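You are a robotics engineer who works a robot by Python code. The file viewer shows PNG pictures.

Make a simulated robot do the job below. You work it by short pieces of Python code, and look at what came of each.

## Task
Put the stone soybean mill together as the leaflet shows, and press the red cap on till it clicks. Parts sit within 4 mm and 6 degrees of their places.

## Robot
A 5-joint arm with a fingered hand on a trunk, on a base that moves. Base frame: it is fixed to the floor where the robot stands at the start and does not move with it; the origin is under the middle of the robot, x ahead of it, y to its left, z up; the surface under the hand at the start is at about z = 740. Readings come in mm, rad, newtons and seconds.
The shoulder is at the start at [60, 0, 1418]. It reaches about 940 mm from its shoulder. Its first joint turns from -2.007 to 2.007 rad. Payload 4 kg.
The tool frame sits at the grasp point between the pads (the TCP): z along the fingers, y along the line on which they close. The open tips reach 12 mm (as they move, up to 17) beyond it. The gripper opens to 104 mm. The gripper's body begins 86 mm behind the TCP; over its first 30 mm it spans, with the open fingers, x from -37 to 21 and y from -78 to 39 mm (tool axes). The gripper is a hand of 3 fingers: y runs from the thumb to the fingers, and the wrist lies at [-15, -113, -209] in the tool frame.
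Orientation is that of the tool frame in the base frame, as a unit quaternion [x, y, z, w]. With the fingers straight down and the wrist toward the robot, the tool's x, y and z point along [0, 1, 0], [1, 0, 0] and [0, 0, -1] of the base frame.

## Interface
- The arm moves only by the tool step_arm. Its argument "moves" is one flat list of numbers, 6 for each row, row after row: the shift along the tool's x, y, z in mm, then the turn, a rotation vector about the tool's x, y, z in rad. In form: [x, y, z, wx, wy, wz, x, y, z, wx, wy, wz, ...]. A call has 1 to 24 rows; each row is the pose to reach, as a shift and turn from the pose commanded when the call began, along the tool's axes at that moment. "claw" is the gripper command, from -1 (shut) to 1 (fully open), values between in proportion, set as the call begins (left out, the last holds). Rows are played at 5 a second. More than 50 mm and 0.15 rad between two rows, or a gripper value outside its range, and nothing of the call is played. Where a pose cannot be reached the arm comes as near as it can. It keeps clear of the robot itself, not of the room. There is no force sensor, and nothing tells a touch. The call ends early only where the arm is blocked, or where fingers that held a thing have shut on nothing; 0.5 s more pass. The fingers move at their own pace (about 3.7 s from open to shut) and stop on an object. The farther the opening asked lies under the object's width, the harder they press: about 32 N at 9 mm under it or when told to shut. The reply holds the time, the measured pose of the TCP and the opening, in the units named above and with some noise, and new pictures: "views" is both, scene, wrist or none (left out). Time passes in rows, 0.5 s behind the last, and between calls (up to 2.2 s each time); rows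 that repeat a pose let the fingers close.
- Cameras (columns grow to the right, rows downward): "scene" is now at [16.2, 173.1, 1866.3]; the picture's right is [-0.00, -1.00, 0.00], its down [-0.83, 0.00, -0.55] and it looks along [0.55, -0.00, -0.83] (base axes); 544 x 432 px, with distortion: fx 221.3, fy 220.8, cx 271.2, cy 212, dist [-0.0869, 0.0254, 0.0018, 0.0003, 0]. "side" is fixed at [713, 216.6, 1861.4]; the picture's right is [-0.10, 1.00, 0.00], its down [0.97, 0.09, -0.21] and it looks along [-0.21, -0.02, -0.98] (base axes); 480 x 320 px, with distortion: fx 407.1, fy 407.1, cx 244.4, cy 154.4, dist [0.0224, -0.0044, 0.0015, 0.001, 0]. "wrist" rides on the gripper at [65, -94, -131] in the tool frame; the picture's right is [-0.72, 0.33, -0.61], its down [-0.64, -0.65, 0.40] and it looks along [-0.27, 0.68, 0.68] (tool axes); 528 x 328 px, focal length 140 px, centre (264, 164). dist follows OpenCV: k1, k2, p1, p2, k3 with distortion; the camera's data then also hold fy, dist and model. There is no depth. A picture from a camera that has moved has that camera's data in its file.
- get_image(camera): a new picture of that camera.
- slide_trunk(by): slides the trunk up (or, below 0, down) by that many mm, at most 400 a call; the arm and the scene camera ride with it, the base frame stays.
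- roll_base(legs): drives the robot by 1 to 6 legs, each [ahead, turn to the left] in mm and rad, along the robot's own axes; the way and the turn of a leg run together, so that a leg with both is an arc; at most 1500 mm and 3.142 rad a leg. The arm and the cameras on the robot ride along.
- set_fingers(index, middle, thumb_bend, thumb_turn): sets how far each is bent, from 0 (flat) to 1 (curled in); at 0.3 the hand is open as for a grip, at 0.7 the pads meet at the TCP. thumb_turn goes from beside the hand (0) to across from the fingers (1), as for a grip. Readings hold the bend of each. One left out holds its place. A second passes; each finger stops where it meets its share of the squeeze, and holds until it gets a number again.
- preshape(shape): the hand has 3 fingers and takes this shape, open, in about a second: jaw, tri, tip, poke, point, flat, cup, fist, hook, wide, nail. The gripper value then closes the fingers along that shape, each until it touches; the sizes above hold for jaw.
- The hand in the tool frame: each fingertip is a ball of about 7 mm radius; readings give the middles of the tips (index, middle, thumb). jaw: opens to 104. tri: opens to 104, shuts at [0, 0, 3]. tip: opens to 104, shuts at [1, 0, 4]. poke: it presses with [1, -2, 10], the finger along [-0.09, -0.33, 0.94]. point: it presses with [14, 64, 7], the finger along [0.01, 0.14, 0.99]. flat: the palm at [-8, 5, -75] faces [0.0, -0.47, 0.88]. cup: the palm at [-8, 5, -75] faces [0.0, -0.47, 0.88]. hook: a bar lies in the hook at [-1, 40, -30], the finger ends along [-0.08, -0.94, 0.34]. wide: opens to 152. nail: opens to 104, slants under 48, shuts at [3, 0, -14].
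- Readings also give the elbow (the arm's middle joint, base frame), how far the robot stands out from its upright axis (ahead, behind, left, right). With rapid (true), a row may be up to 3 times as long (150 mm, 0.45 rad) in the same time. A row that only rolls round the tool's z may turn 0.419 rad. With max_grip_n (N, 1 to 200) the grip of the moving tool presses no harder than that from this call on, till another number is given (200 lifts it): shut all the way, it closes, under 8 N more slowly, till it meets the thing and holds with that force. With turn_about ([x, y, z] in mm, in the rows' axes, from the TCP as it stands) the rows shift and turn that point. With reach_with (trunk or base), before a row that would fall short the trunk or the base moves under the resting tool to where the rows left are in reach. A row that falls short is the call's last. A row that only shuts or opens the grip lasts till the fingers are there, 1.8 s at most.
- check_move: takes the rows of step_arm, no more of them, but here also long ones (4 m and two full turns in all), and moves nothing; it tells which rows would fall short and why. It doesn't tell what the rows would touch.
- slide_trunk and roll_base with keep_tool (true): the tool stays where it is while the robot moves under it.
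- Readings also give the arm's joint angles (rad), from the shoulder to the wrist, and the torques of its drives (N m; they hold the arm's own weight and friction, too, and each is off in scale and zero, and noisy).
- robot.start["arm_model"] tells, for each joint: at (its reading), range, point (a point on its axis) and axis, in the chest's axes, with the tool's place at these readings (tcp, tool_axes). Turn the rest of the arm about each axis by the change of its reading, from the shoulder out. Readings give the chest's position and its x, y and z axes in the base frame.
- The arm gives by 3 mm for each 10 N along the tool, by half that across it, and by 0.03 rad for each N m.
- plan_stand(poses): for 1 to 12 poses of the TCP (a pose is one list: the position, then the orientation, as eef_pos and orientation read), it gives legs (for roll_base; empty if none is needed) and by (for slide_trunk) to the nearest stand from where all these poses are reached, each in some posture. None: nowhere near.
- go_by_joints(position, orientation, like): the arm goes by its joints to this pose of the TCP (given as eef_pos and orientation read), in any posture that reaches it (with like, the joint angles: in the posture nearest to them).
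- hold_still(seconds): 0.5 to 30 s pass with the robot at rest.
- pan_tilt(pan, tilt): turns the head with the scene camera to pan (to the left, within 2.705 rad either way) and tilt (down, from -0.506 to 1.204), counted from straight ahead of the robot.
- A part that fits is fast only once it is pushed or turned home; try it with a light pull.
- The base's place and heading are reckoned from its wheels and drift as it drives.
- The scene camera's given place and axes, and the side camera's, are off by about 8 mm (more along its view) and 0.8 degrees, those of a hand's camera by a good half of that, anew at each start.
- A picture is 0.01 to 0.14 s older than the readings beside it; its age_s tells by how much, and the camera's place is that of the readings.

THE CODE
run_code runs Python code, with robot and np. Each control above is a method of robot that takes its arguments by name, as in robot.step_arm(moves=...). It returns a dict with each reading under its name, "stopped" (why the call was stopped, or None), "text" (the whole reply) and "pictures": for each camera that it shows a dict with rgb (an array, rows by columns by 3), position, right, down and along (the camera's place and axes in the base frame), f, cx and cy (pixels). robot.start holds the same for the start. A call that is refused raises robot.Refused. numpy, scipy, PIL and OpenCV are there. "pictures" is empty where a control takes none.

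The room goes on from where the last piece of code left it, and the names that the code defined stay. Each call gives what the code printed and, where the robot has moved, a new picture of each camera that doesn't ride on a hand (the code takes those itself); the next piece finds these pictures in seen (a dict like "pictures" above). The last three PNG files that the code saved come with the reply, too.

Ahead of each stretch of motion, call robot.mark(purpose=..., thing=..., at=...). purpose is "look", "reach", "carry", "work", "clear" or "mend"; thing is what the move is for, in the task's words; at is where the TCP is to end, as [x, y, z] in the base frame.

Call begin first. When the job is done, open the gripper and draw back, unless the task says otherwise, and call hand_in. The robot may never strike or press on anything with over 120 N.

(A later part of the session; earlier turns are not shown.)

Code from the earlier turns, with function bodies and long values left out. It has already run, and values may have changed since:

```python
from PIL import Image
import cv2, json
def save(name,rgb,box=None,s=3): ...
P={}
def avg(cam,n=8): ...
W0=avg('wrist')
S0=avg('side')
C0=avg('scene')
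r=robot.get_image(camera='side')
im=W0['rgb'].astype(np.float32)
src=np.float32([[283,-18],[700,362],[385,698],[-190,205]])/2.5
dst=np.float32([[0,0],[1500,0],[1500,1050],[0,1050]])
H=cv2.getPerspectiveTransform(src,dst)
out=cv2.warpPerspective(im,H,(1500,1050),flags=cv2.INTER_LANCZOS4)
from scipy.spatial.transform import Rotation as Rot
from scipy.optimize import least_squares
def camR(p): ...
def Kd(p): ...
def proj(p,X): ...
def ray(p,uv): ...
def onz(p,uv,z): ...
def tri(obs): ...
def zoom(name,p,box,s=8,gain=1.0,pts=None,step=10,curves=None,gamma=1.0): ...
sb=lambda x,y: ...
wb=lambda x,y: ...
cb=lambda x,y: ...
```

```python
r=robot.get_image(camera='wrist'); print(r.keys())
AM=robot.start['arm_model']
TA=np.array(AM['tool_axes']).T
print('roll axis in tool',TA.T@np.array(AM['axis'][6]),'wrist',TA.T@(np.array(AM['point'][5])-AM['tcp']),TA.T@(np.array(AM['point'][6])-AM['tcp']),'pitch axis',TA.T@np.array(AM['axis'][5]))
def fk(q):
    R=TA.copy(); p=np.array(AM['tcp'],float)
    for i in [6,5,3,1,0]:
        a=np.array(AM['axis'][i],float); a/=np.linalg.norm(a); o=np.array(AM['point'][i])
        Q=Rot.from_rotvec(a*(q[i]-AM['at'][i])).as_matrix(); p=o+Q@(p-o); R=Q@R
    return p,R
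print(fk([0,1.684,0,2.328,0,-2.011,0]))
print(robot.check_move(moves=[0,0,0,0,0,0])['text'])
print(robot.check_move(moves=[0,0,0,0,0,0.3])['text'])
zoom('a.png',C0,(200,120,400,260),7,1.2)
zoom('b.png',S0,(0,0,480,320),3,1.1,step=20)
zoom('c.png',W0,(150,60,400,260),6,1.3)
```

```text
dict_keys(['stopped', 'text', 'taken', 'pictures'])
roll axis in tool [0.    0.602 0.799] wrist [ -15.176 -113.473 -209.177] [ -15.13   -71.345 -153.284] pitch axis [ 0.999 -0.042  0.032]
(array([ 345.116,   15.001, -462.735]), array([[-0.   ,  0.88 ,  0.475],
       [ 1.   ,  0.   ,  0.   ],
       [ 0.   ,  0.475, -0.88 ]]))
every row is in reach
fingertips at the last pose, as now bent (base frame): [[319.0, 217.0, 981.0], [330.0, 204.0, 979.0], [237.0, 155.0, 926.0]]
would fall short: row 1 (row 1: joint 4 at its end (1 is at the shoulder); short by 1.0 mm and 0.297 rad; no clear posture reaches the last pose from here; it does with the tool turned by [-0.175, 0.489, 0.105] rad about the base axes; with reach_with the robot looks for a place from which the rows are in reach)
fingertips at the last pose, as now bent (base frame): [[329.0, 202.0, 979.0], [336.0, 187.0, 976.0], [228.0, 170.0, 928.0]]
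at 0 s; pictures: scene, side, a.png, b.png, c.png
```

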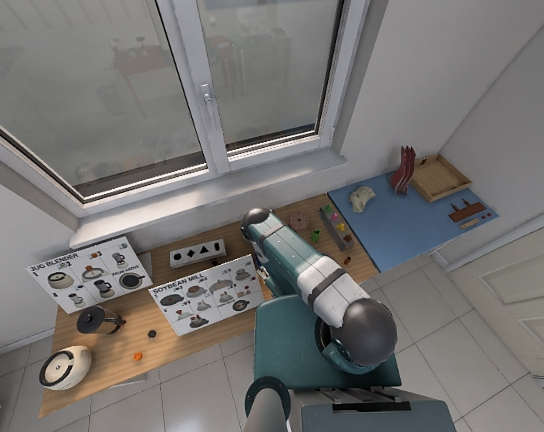

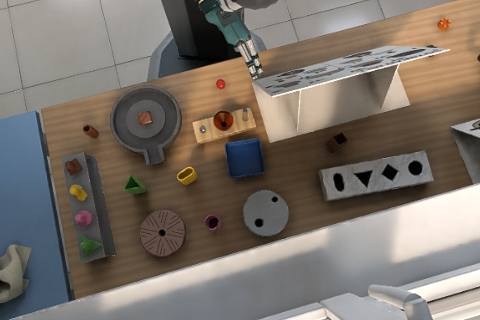

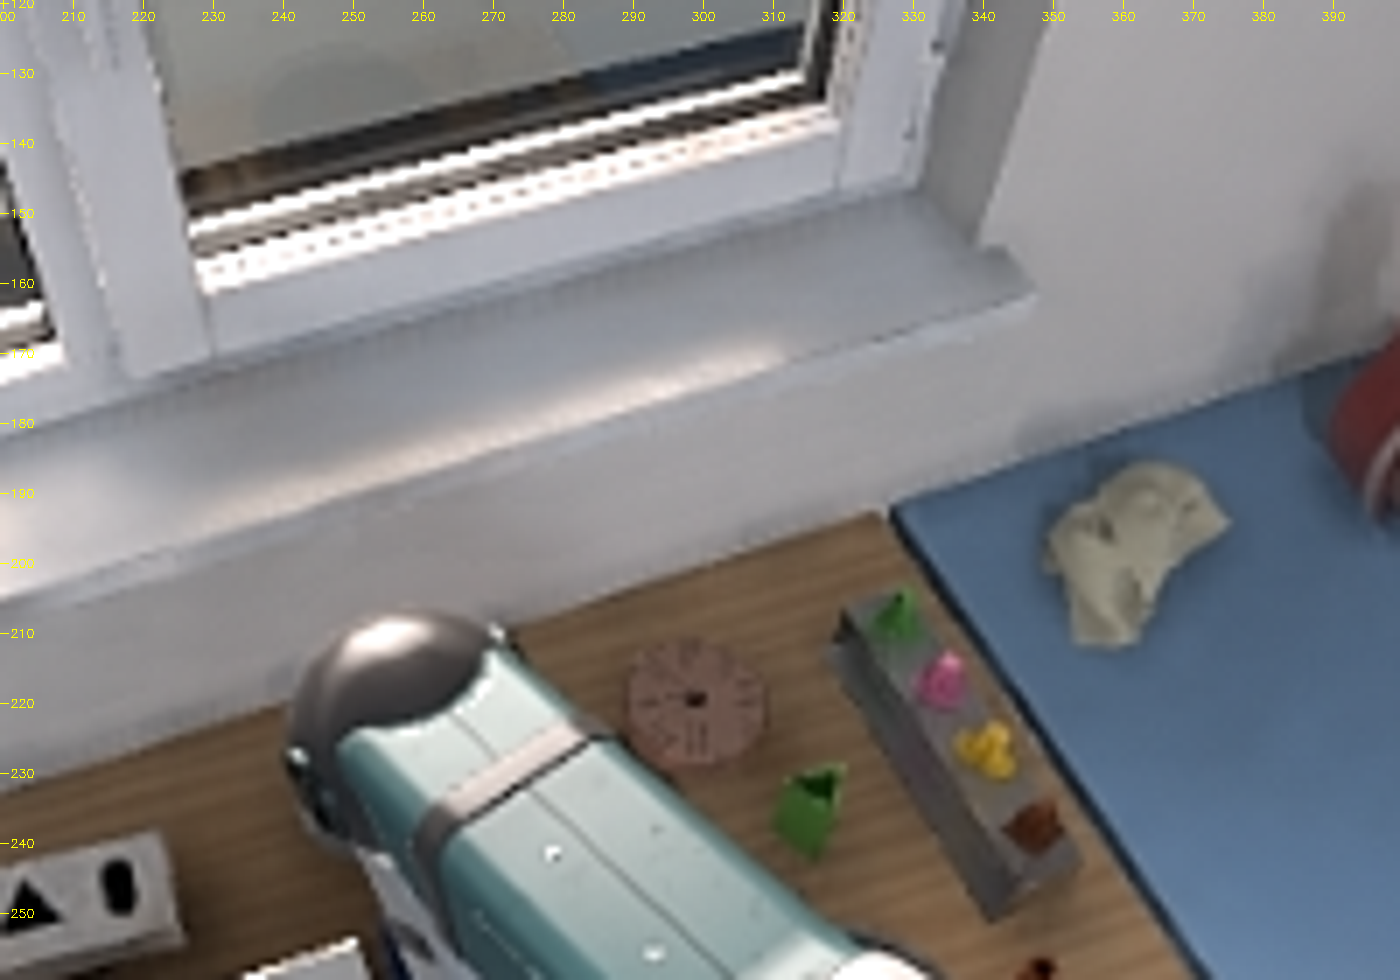

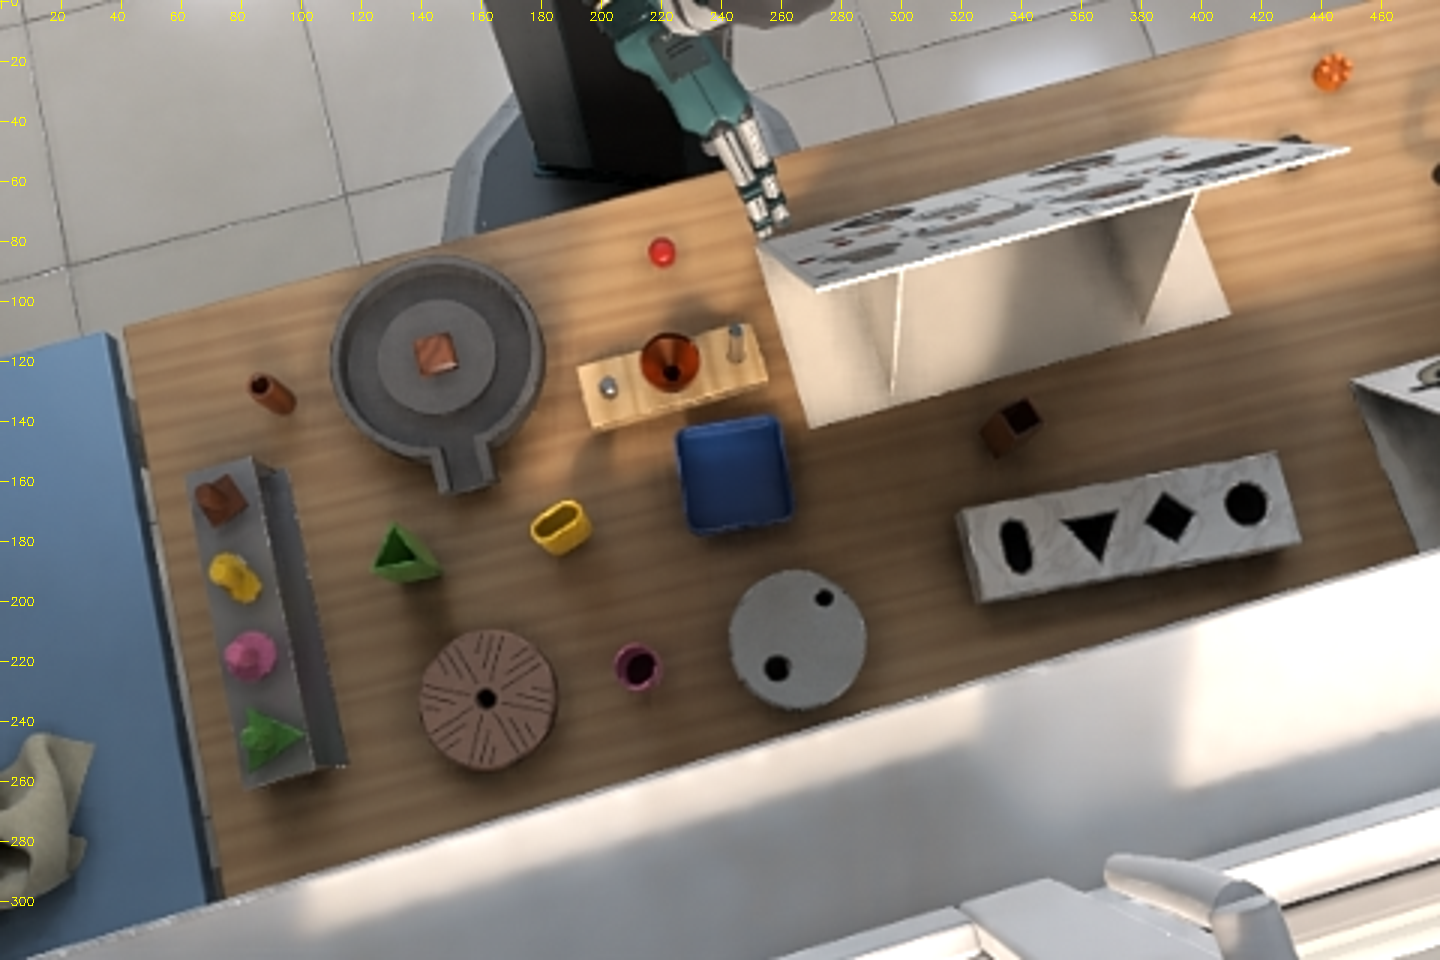

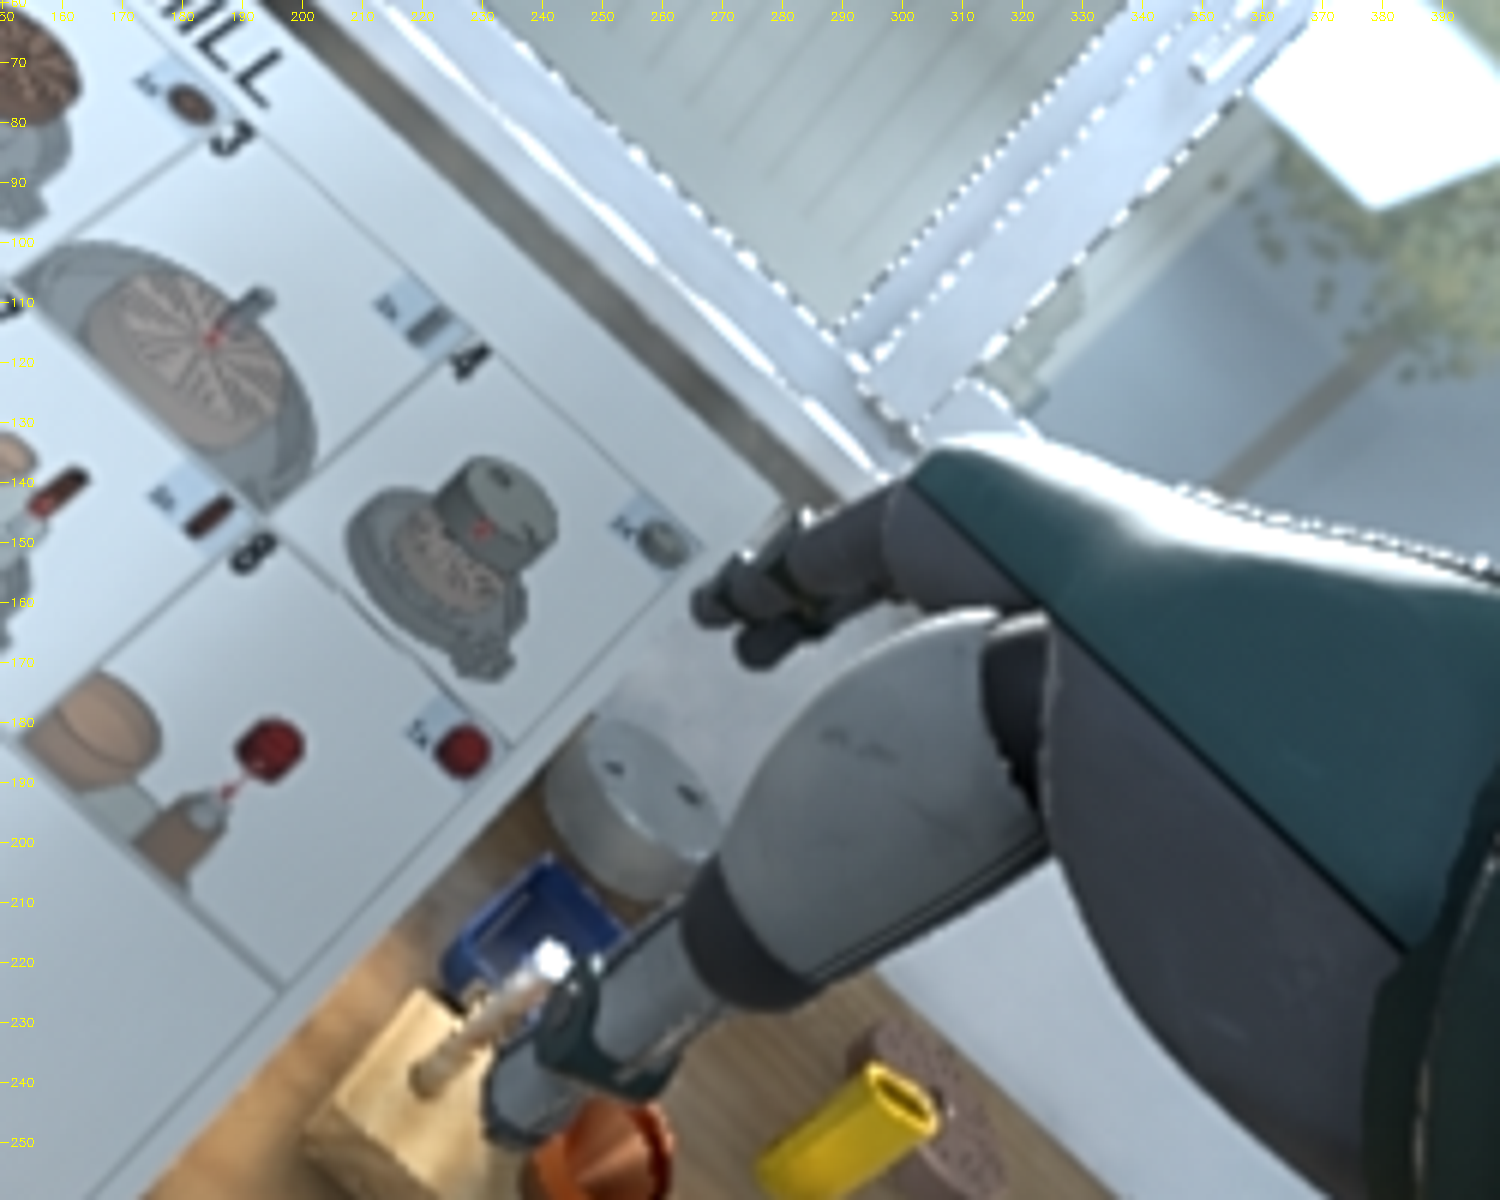

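```python
th=np.radians(21); U=np.array([np.cos(th),np.sin(th),0]); V=np.array([-np.sin(th),np.cos(th),0])
uvz=lambda X:np.array([X@U,X@V,X[2]])
a,b=ray(S0,[(75,300),(478,183)]); n=np.cross(a,b)
for uv in [(200,205),(280,180.5),(347,161.5)]:
    v=ray(C0,uv)[0]; t=(S0['position']-C0['position'])@n/(v@n); print('sill',uvz(C0['position']+t*v))
for uv in [(325,192.5),(200,233),(275,210)]: print('table back',uvz(onz(C0,uv,735)))
print('block bottom',onz(W0,wb(535,800),735),onz(W0,wb(185,485),735), onz(W0,wb(583,768),757),onz(W0,wb(215,437),757))
for uv in [(251.5,82),(269.5,142.5)]: print('leaf foot',uvz(onz(S0,uv,735)))
SH=np.array([59.8,0.2])
def azim(p):
    d=np.array(p[:2])-SH; return np.arctan2(d[1],d[0])-np.arcsin(15.15/np.hypot(*d))
def Rpose(psi,tilt=0.,roll=0.):
    R0=np.array([[0,1,0],[1,0,0],[0,0,-1.]]).T
    return Rot.from_euler('z',psi).as_matrix()@Rot.from_euler('y',-tilt).as_matrix()@R0@Rot.from_rotvec(roll*np.array([0,.6018,.7986])).as_matrix()
def ik(p,tilt=0.,cz=1417):
    R=Rpose(azim(p),tilt); P_=np.array(p,float)-[-0.2,0.4,cz]
    def f(x):
        a,b=fk([x[0],x[1],0,x[2],0,x[3],x[4]]); return np.r_[a-P_,200*Rot.from_matrix(b@R.T).as_rotvec()]
    s=least_squares(f,[-azim(p),1.6,1.8,-1,0]); return s.x.round(2),round(float(np.abs(s.fun).max()),1)
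for cz in [1417,1300,1250]:
  print(cz)
  for n,p in [('low',(705,0,745)),('up',(635,266,750)),('basin',(406,-91,780)),('basin hi',(450,-75,990)),('cap',(278,104,745)),('cap hi',(278,104,850)),('rod hi',(375,188,900)),('carry',(400,0,960)),('sleeve',(458,-235,780))]:
    print('  ',n,ik(p,0,cz))
print(np.degrees(azim([279.4,183.3])),np.degrees(.636),Rpose(.636,np.arcsin(.475),.0529),TA)
```

```text
sill [ 758.92   254.546 1016.604]
sill [ 761.103 -156.151 1019.571]
sill [ 763.399 -558.269 1014.785]
table back [ 789.635 -496.761  735.   ]
table back [785.757 325.937 735.   ]
table back [ 778.584 -140.2    735.   ]
block bottom [397.566  42.443 735.   ] [337.582 196.629 735.   ] [401.274  41.374 757.   ] [338.617 201.472 757.   ]
leaf foot [308.838  88.766 735.   ]
leaf foot [498.646  88.643 735.   ]
1417
   low (array([0.02, 2.18, 0.21, 0.09, 0.  ]), 4.5)
   up (array([-0.41,  2.06,  0.46, -0.02, -0.  ]), 0.0)
   basin (array([ 0.3 ,  1.7 ,  1.79, -1.  , -0.  ]), 0.0)
   basin hi (array([ 0.23,  1.05,  2.28, -0.83, -0.  ]), 0.0)
   cap (array([-0.38,  1.93,  1.84, -1.27, -0.  ]), 0.0)
   cap hi (array([-0.38,  1.66,  2.21, -1.37, -0.  ]), 0.0)
   rod hi (array([-0.5 ,  1.35,  2.14, -0.99, -0.  ]), 0.0)
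   carry (array([ 0.05,  1.18,  2.35, -1.04, -0.  ]), 0.0)
   sleeve (array([ 0.57,  1.67,  1.53, -0.71, -0.  ]), 0.0)
1300
   low (array([ 0.02,  1.6 ,  1.08, -0.18, -0.  ]), 0.0)
   up (array([-0.41,  1.56,  1.16, -0.22, -0.  ]), 0.0)
   basin (array([ 0.3 ,  1.37,  2.15, -1.02, -0.  ]), 0.0)
   basin hi (array([ 0.23,  0.63,  2.47, -0.6 , -0.  ]), 0.0)
   cap (array([-0.38,  1.63,  2.24, -1.38, -0.  ]), 0.0)
   cap hi (array([-0.38,  1.32,  2.55, -1.38, -0.  ]), 0.0)
   rod hi (array([-0.5 ,  0.97,  2.41, -0.88, -0.  ]), 0.0)
   carry (array([ 0.05,  0.74,  2.59, -0.84, -0.  ]), 0.0)
   sleeve (array([ 0.57,  1.33,  1.89, -0.72, -0.  ]), 0.0)
1250
   low (array([ 0.02,  1.44,  1.24, -0.19, -0.  ]), 0.0)
   up (array([-0.41,  1.41,  1.31, -0.22, -0.  ]), 0.0)
   basin (array([ 0.3 ,  1.21,  2.28, -1.  , -0.  ]), 0.0)
   basin hi (array([ 0.23,  0.44,  2.51, -0.46, -0.  ]), 0.0)
   cap (array([-0.38,  1.49,  2.4 , -1.39, -0.  ]), 0.0)
   cap hi (array([-0.38,  1.14,  2.69, -1.34, -0.  ]), 0.0)
   rod hi (array([-0.5 ,  0.78,  2.5 , -0.78, -0.  ]), 0.0)
   carry (array([ 0.05,  0.53,  2.65, -0.68, -0.  ]), 0.0)
   sleeve (array([ 0.57,  1.18,  2.01, -0.69, -0.  ]), 0.0)
36.783611483138394 36.44011577032036 [[-0.575  0.733  0.364]
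 [ 0.816  0.488  0.308]
 [ 0.048  0.474 -0.879]] [[-0.576  0.733  0.362]
 [ 0.816  0.489  0.307]
 [ 0.048  0.472 -0.88 ]]
at 0 s; pictures: none, as the robot has not moved
```

```python
import re
from scipy.interpolate import PchipInterpolator
LAST=robot.start
def tips_at(m):
    t=robot.check_move(moves=[float(x) for x in m]+[0,0,0])['text']
    return np.array(json.loads(re.search(r'\(base frame\): (\[\[.*?\]\])',t.split('fingertips at the last')[1]).group(1)))
CMD={'p':np.array(robot.start['eef_pos'],float),'R':Rot.from_quat(robot.start['orientation']).as_matrix()}
def tilt_of(R):
    psi=np.arctan2(R[1,1],R[0,1]); h=np.array([np.cos(psi),np.sin(psi),0]); return np.arctan2(R[:,2]@h,-R[2,2])
def show(r):
    R=Rot.from_quat(r['orientation']).as_matrix()
    print('t',r['time_s'],'pos',r['eef_pos'],'cmd',CMD['p'].round(1),'rot err(tool)',Rot.from_matrix(CMD['R'].T@R).as_rotvec().round(3),'open',r['opening'],'stopped',r['stopped'])
    print('  tips',r['fingertips'],'tq',r['joint torques'],'bend',r['bend'],'chest',r['chest position'])
def plan(wps,tilt=None,v=40.,acc=14.,pre=0,post=0):
    p0=CMD['p'];R0=CMD['R'];t0=tilt_of(R0)
    if tilt is None: tilt=t0
    pts=np.array([p0]+[np.array(w,float) for w in wps]); d=np.r_[0,np.cumsum(np.maximum(np.linalg.norm(np.diff(pts,axis=0),axis=1),1e-6))]
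    sp=PchipInterpolator(d,pts); ss=np.linspace(0,d[-1],600); q=sp(ss); L=np.r_[0,np.cumsum(np.linalg.norm(np.diff(q,axis=0),axis=1)+1e-9)]
    n=1
    Leff=max(L[-1],abs(tilt-t0)*v/0.11)
    while True:
        w=np.array([min(v,acc*(i+.7),acc*(n-i-.3)) for i in range(n)])
        if w.sum()>=Leff: break
        n+=1
    fr=np.cumsum(w)/w.sum()
    E=Rot.from_matrix(Rpose(azim(p0),t0).T@R0).as_rotvec()
    poses=[(p0,R0)]*pre
    for f in fr:
        p=sp(np.interp(f*L[-1],L,ss)); poses.append((p,Rpose(azim(p),t0+(tilt-t0)*f)@Rot.from_rotvec(E*(1-f)).as_matrix()))
    return poses+[poses[-1]]*post
def rows_of(poses):
    return [float(x) for p,R in poses for x in np.r_[CMD['R'].T@(p-CMD['p']),Rot.from_matrix(CMD['R'].T@R).as_rotvec()]]
def play(poses,check=True,quiet=False,**kw):
    global LAST
    for i in range(0,len(poses),24):
        ch=poses[i:i+24]; m=rows_of(ch)
        if check:
            t=robot.check_move(moves=m)['text']
            if 'every row is in reach' not in t: raise RuntimeError(t)
        r=robot.step_arm(moves=m,**kw); LAST=r; kw.pop('claw',None)
        CMD['p'],CMD['R']=np.array(ch[-1][0]),ch[-1][1]
        if r['stopped']: print(r['text']); break
    if not quiet: show(r)
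    return r
def go(wps,tilt=None,v=40.,acc=14.,pre=0,post=0,**kw):
    return play(plan(wps,tilt,v,acc,pre,post),**kw)
def avg(cam,n=8):
    ps=[robot.get_image(camera=cam)['pictures'][cam] for i in range(n)]
    p=dict(ps[-1])
    for k in ['rgb','position','right','down','along']: p[k]=np.mean([np.asarray(x[k],float) for x in ps],0)
    p['sd']=np.std([x['position'] for x in ps],0)
    p['eef']=np.array(LAST['eef_pos'],float); p['Re']=Rot.from_quat(LAST['orientation']).as_matrix(); p['tips']=np.array(LAST['fingertips']); p['cmd']=(CMD['p'].copy(),CMD['R'].copy()); p['q']=LAST['joint angles']
    return p
W={0:avg('wrist')}; print(W[0]['sd'])
robot.mark(purpose='reach',thing='grooved lower stone',at=[705,0,750])
r=go([(330,60,985),(390,-40,990)],tilt=0,v=32); print(r['text'])
W[1]=avg('wrist'); zoom('a.png',W[1],(0,0,528,328),2.8,1.2,step=20)
```

```text
[0. 0. 0.]
t 2.4 pos [389.4, -38.0, 989.2] cmd [390. -40. 990.] rot err(tool) [ 0.003  0.003 -0.003] open 103.6 stopped None
  tips [[6.0, 57.7, 3.1], [-11.2, 58.3, 3.9], [-0.1, -58.6, 2.0]] tq [0.49, -15.79, 1.39, 0.98, -0.07, -0.6, 0.05] bend [0.3, 0.3, 0.3, 0.97] chest [-0.1, -0.0, 1417.0]
time_s: 2.4
eef_pos: [389.4, -38.0, 989.2]
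orientation: [0.763, 0.647, 0.0, -0.002]
opening: 103.6
shape: jaw
bend: [0.3, 0.3, 0.3, 0.97]
fingertips: [[6.0, 57.7, 3.1], [-11.2, 58.3, 3.9], [-0.1, -58.6, 2.0]]
joint angles: [0.164, 1.094, 0.0, 2.436, 0.0, -1.031, 0.003]
joint torques: [0.49, -15.79, 1.39, 0.98, -0.07, -0.6, 0.05]
elbow: [372.4, -51.1, 1537.9]
joints allow a turn about the tool's z of: [0.0, 0.0]
trunk travel left (down, up): [-931.0, 59.0]
robot x, y, heading: [1.1, -4.0, -0.004]
stands out: [464.0, 286.0, 326.0, 326.0]
chest position: [-0.1, -0.0, 1417.0]
chest axes: [[1.0, 0.0, -0.0001], [0.0, 1.0, 0.0001], [0.0001, -0.0001, 1.0]]
head pan, tilt: [-0.002, 0.988]
at 2 s; pictures: scene, side, a.png
```

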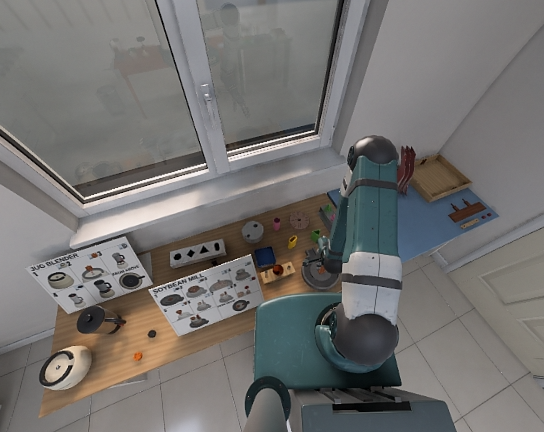

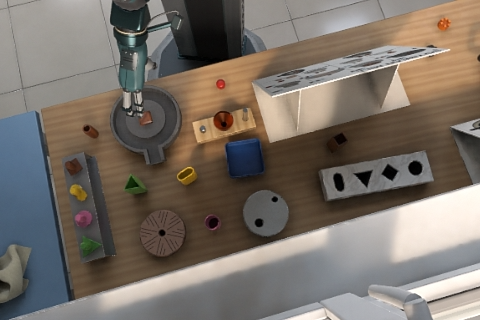

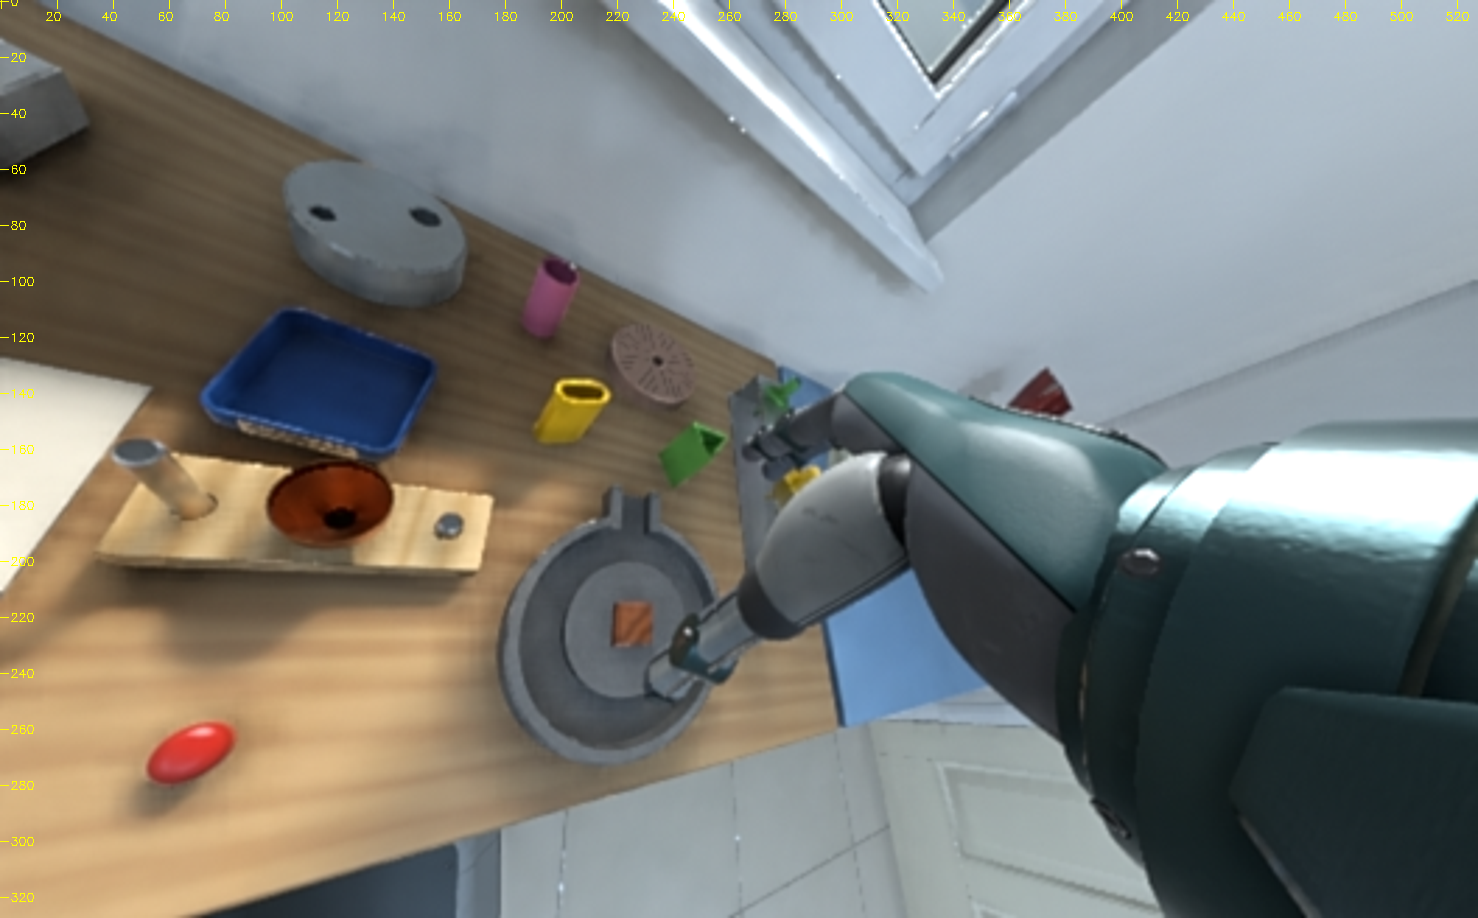

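```python
S1=avg('side'); C1=avg('scene')
LAST=r=robot.slide_trunk(by=-85); CMD['p']=CMD['p']+[0,0,-85]; show(r)
W[2]=avg('wrist')
LAST=r=robot.preshape(shape='wide'); show(r)
W[3]=avg('wrist'); S3=avg('side')
for k in W: print(k,W[k]['Re'].T@(W[k]['position']-W[k]['eef']),Rot.from_matrix(W[k]['Re'].T@camR(W[k])).as_rotvec())
zoom('a.png',W[2],(0,0,528,328),2.8,1.2,step=20)
zoom('b.png',W[3],(0,0,528,328),2.8,1.2,step=20)
zoom('c.png',S3,(90,10,220,175),6,1.2)
```

```text
t 4.0 pos [388.9, -40.0, 903.1] cmd [390. -40. 905.] rot err(tool) [ 0.002  0.001 -0.003] open 103.6 stopped None
  tips [[6.0, 57.7, 3.1], [-11.2, 58.3, 3.9], [-0.1, -58.6, 2.0]] tq [0.4, -15.12, 1.52, 0.36, -0.05, -0.73, 0.11] bend [0.3, 0.3, 0.3, 0.97] chest [-0.1, 0.7, 1331.4]
t 4.9 pos [389.2, -40.0, 902.8] cmd [390. -40. 905.] rot err(tool) [ 0.002  0.001 -0.003] open 150.6 stopped None
  tips [[6.8, 81.8, -12.8], [-11.2, 82.0, -12.1], [-0.2, -83.2, -13.6]] tq [0.14, -15.03, 1.13, 0.93, -0.07, -0.61, 0.06] bend [0.15, 0.17, 0.0, 1.0] chest [-0.0, 0.7, 1331.4]
0 [  64.074  -93.65  -130.727] [-0.673  0.837  2.347]
1 [  64.842  -92.582 -131.151] [-0.679  0.835  2.348]
2 [  65.183  -92.974 -132.274] [-0.679  0.834  2.347]
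3 [  65.167  -93.073 -132.174] [-0.679  0.834  2.347]
at 5 s; pictures: scene, side, a.png, b.png, c.png
```

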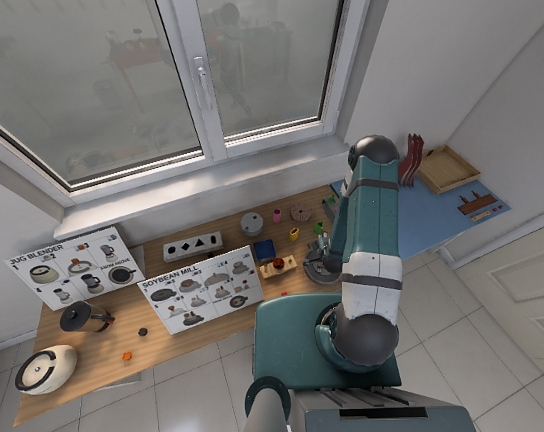

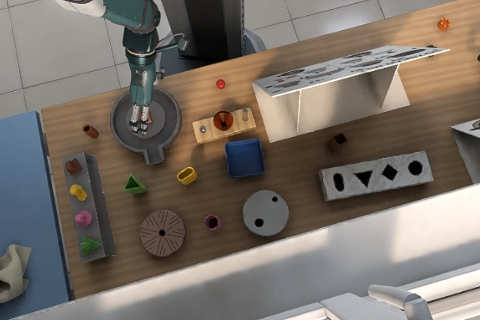

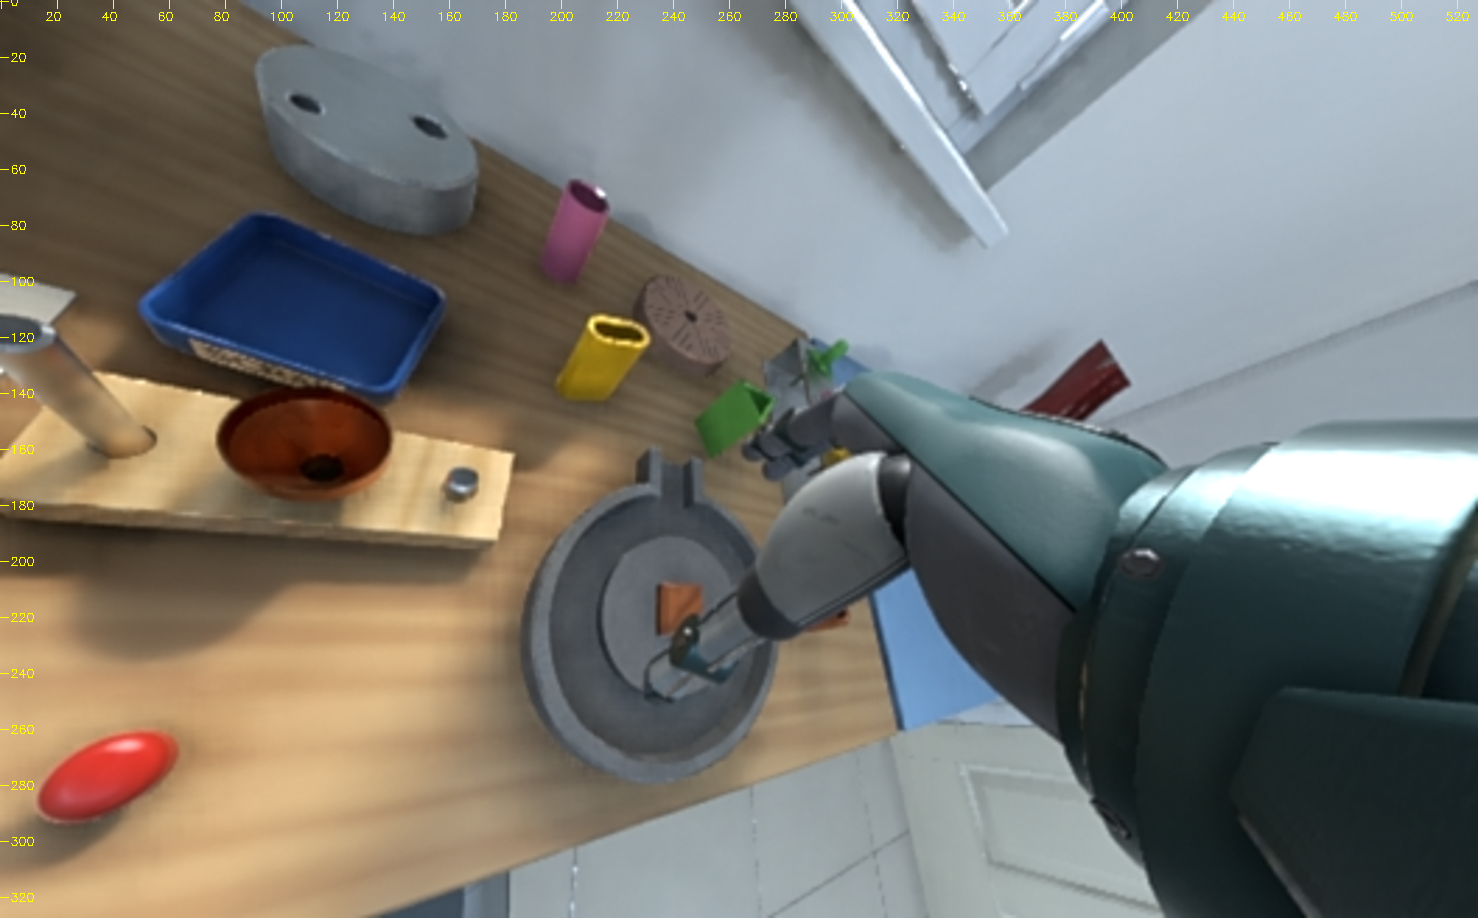

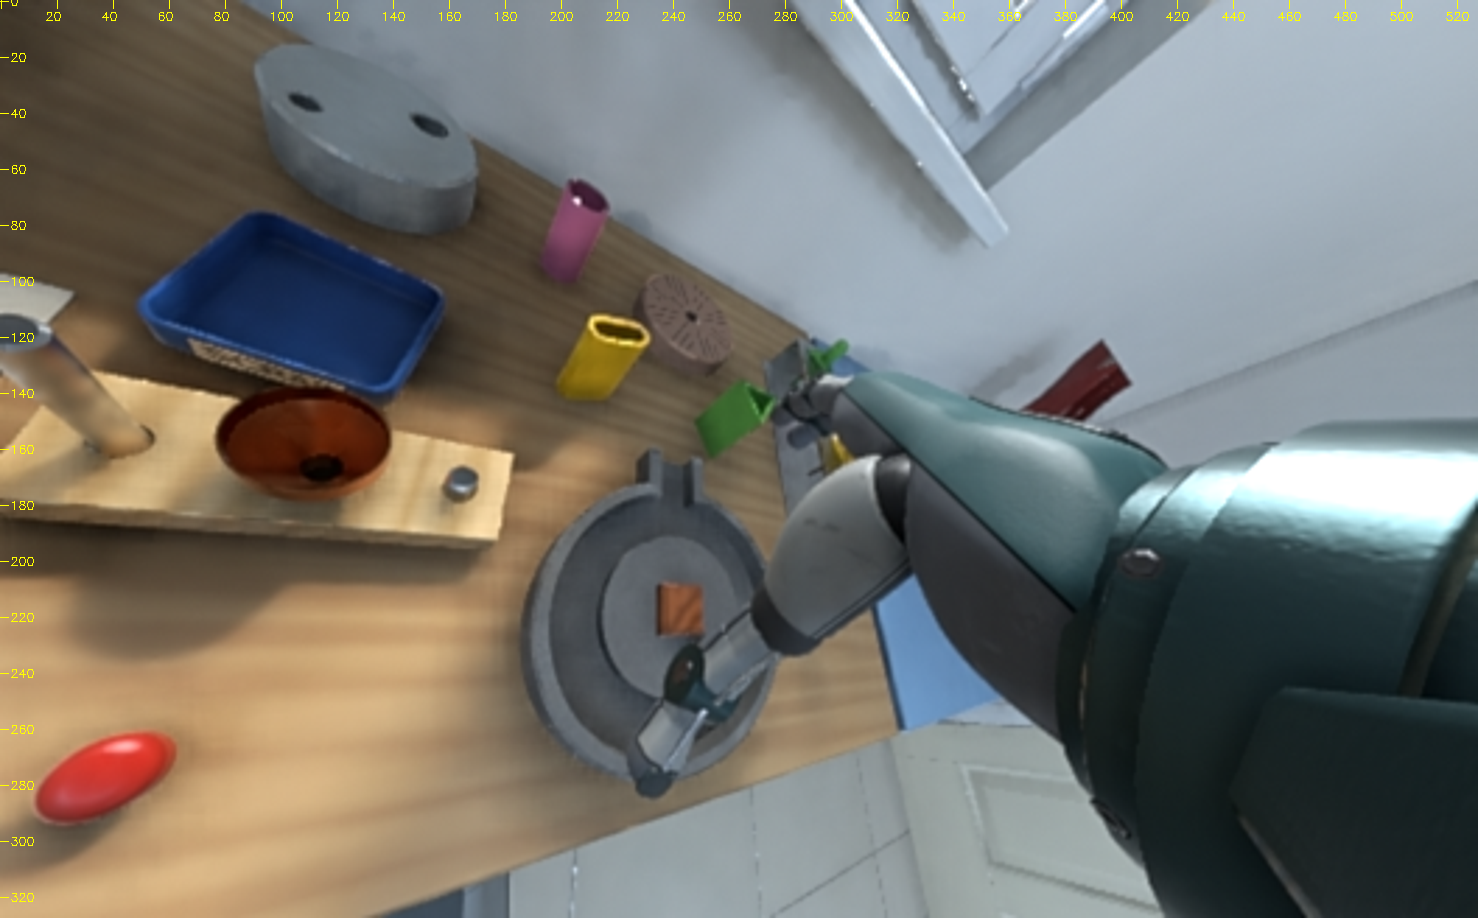

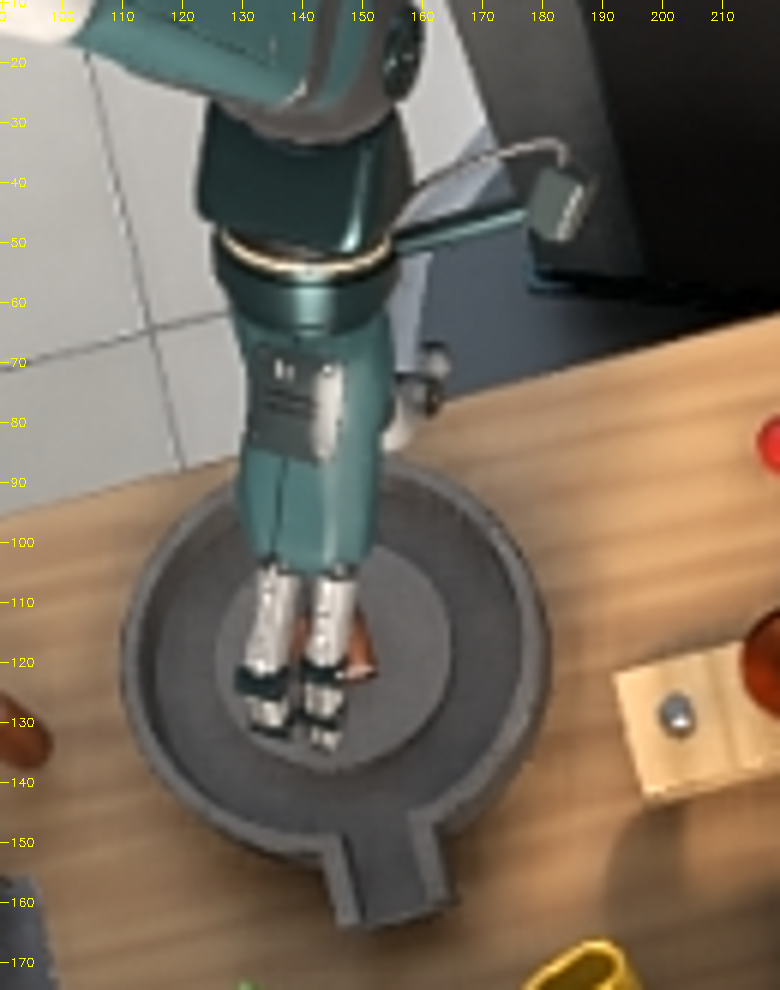

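```python
r=go([(560,-18,885),(700,0,835)],tilt=0)
W[4]=avg('wrist'); S4=avg('side')
k=4;print(k,W[k]['Re'].T@(W[k]['position']-W[k]['eef']),Rot.from_matrix(W[k]['Re'].T@camR(W[k])).as_rotvec())
zoom('a.png',W[4],(0,0,528,328),2.8,1.2,step=20)
```

```text
t 7.6 pos [699.0, 1.3, 831.9] cmd [700.  -0. 835.] rot err(tool) [0.001 0.001 0.001] open 151.6 stopped None
  tips [[6.7, 83.1, -15.0], [-11.2, 82.4, -13.0], [0.4, -83.2, -14.2]] tq [0.38, -22.05, 1.26, -5.21, -0.05, -0.66, 0.03] bend [0.14, 0.16, 0.0, 1.0] chest [-0.0, 0.7, 1331.4]
4 [  65.565  -92.184 -132.777] [-0.678  0.835  2.346]
at 8 s; pictures: scene, side, a.png
```

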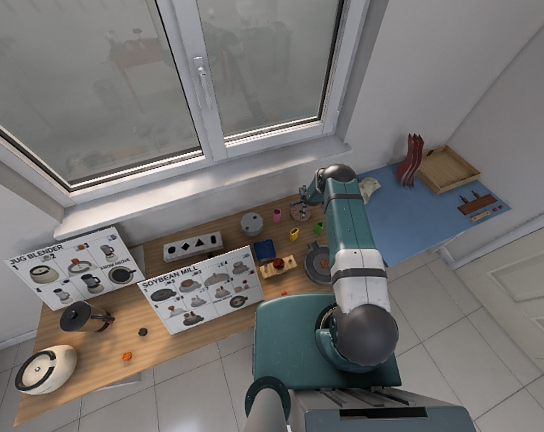

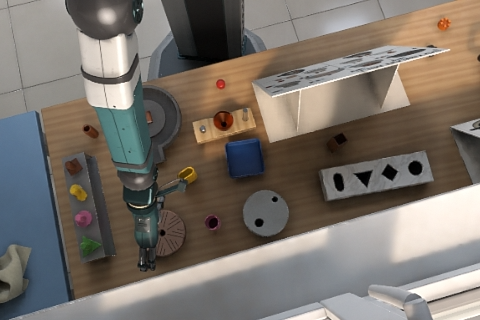

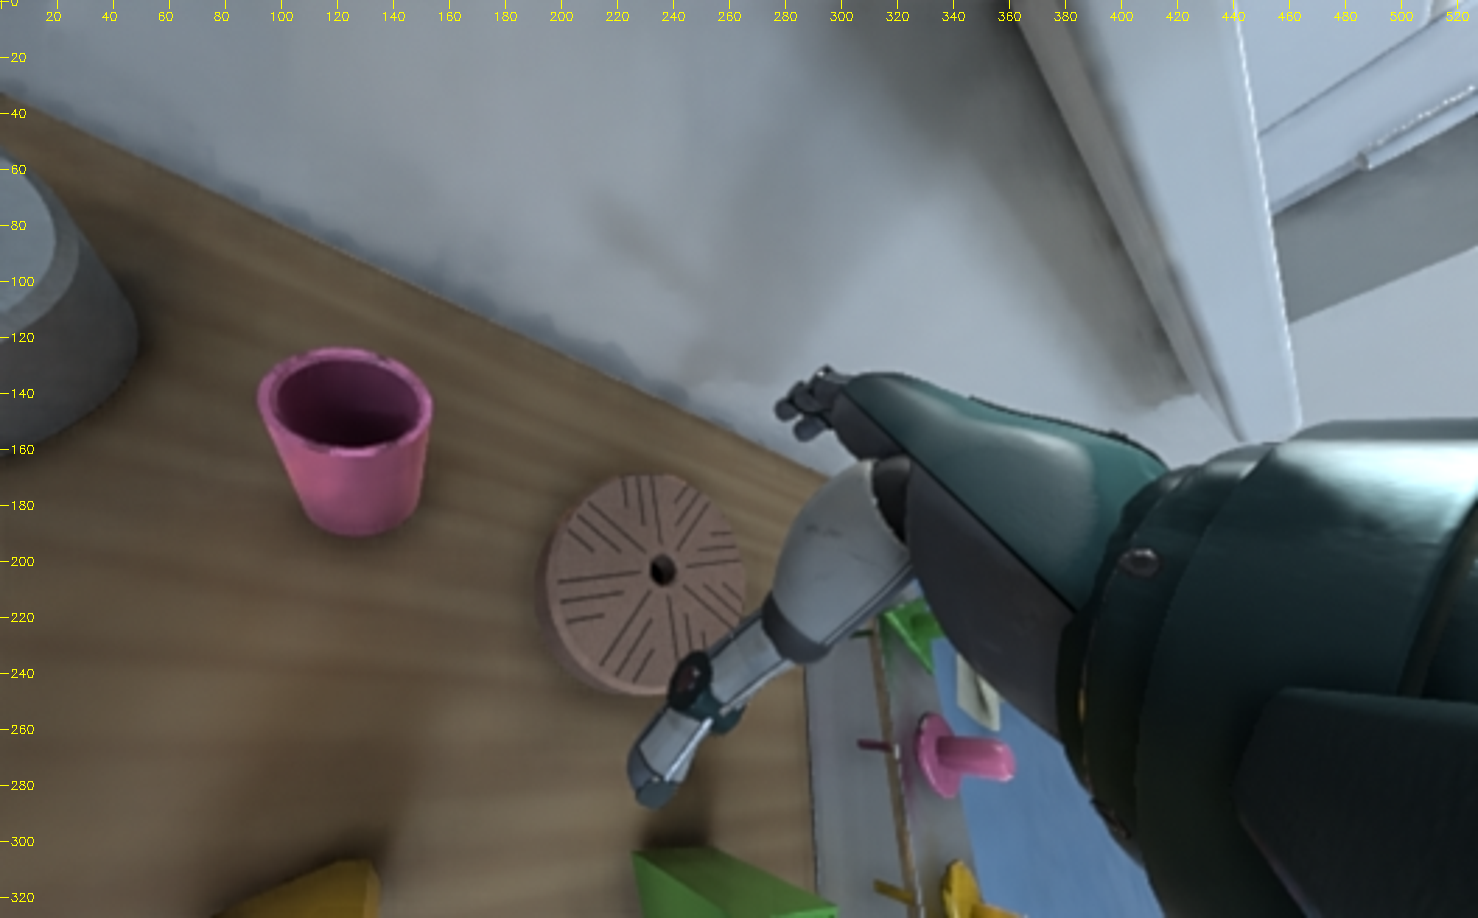

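```python
def mosaic(name,items,half=14,s=11,cols=5,gain=1.3):
    tiles=[]
    for it in items:
        p,uv=it[0],it[1]; kw=it[2] if len(it)>2 else {}
        u,v=int(round(uv[0])),int(round(uv[1]))
        tiles.append(zoom(None,p,(u-half,v-half,u+half,v+half),s,gain,step=5 if half<20 else 10,**kw))
    while len(tiles)%cols: tiles.append(tiles[0]*0)
    Image.fromarray(np.vstack([np.hstack(tiles[i:i+cols]) for i in range(0,len(tiles),cols)])).save(name)
w=lambda x,y:((x+.5)/2.8-.5,(y+.5)/2.8-.5)
OBS={
'lh':{'S':(161.6,232.2),0:wb(820,442),1:w(657,361),3:w(691,316),4:w(662,569)},
'us':{'S':(274.2,198.8),0:wb(494,107),1:w(322,213),3:w(305,102)},
'ub':{'S':(258.6,222.3),0:wb(570,132),1:w(425,216),3:w(430,125)},
'pink':{'S':(212.1,222),1:w(560,271),3:w(587,195),4:w(344,398)},
'b1':{'S':(197.2,142.8),0:wb(610,608),1:w(493,496),3:w(514,454)},
'b2':{'S':(192,121.8),0:wb(583,768),1:w(482,562),3:w(498,540)},
'b3':{'S':(249.6,107.2),0:wb(215,437),1:w(96,551)},
'b4':{'S':(255.6,126.6),0:wb(300,328)},
'rod':{'S':(244.7,109.6),0:wb(432,298),1:w(139,452)},
'pin':{'S':(202.1,128.2),0:wb(575,620),1:w(450,523),3:w(462,480)},
'yel':{'S':sb(582,534),0:wb(783,440),1:w(582,391),3:w(618,329)},
'key':{'S':(144.5,117.4),1:w(632,623),3:w(681,608)},
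}
CAM0=np.array([65.,-93.,-131.5]); RC0=Rot.from_rotvec([-0.678,0.835,2.347]).as_matrix()
CAL={'w':np.zeros(6),'s':np.zeros(6)}
def cor(p,x):
    R=camR(p); q=dict(p); q['position']=p['position']+R@x[:3]; R2=R@Rot.from_rotvec(x[3:]).as_matrix()
    q['right'],q['down'],q['along']=R2.T; return q
cw=lambda p:cor(p,CAL['w']); cs=lambda p:cor(p,CAL['s'])
names=list(OBS)
X0=[tri([(S0 if k=='S' else W[k],uv) for k,uv in OBS[n].items()])[0] for n in names]
def res(x):
    cams={k:cor(W[k],x[:6]) for k in W}; cams['S']=cor(S0,x[6:12]); out=[]
    for i,n in enumerate(names):
        for k,uv in OBS[n].items(): out+=list((proj(cams[k],x[12+3*i:15+3*i])[0]-uv)/0.4)
    return np.r_[out,x[:3]/3,x[3:6]/.006,x[6:9]/7,x[9:12]/.01]
s=least_squares(res,np.r_[np.zeros(12),np.ravel(X0)],loss='soft_l1',x_scale='jac')
print(s.x[:12],np.sqrt(np.mean(s.fun**2))); cov=np.linalg.inv(s.jac.T@s.jac); print(np.sqrt(np.diag(cov))[:15])
j=0
for i,n in enumerate(names):
    m=2*len(OBS[n]); print(n,s.x[12+3*i:15+3*i].round(1),(s.fun[j:j+m]*.4).round(1)); j+=m
CAL['w']=s.x[:6];CAL['s']=s.x[6:12]
def toolpose(p):
    R=camR(p)@RC0.T; return p['position']-R@CAM0,R
def tipsw(p):
    t,R=toolpose(p); return t+p['tips']@R.T
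zoom('a.png',W[4],(180,120,340,300),6,1.5,pts=proj(cw(W[4]),tipsw(W[4])))
zoom('b.png',W[3],(170,145,300,295),7,1.3,pts=proj(cw(W[3]),tipsw(W[3])))
zoom('c.png',S4,(110,190,210,290),9,1.8,pts=proj(cs(S4),tipsw(W[4])))
```

```text
[ 0.062 -0.33  -6.952  0.004 -0.004  0.001  3.78  -4.371  4.428  0.008  0.002 -0.006] 0.9682781422244982
[2.797 2.065 1.263 0.002 0.003 0.002 6.081 7.054 4.368 0.006 0.005 0.003 1.862 2.334 3.392]
lh [698.3   4.  767.9] [ 0.   0.2  0.2 -0.   0.4 -0.1  0.2  0.1 -0.4  0. ]
us [583.4 288.8 786.5] [-0.3  0.1 -0.1 -0.1  0.1  0.2 -0.1 -0.1]
ub [648.  254.3 787.1] [ 0.   0.1  0.2  0.4 -0.   0.2 -0.1 -0.2]
pink [659.9 137.3 823.2] [ 0.2 -0.4 -0.3 -0.4 -0.1 -0.1  0.2  0.1]
b1 [446.6  63.8 761.7] [-0.5 -0.2 -0.7 -0.3  0.3  0.4 -0.1 -0.4]
b2 [391.8  42.3 762.9] [-0.5  1.   0.3  0.2 -1.   2.  -0.1 -1.6]
b3 [328.9 200.5 763.4] [ 0.3 -0.2  0.  -0.   0.1  0. ]
b4 [384.2 221.7 762.2] [-0.1  0.  -0.1 -0.1]
rod [363.7 189.3 839.6] [ 0.1  0.   0.1  0.4 -0.  -0.1]
pin [408.   76.  778.3] [ 0.1 -0.2 -0.2  0.1  0.   0.3  0.1 -0.6]
yel [544.5  53.9 823.7] [ 0.3 -0.1 -0.1 -0.6  0.2  0.1  0.2  0.2]
key [393.8 -86.  778.3] [ 0.2  0.   0.4  0.2 -0.1 -0.1]
at 8 s; pictures: a.png, b.png, c.png
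```

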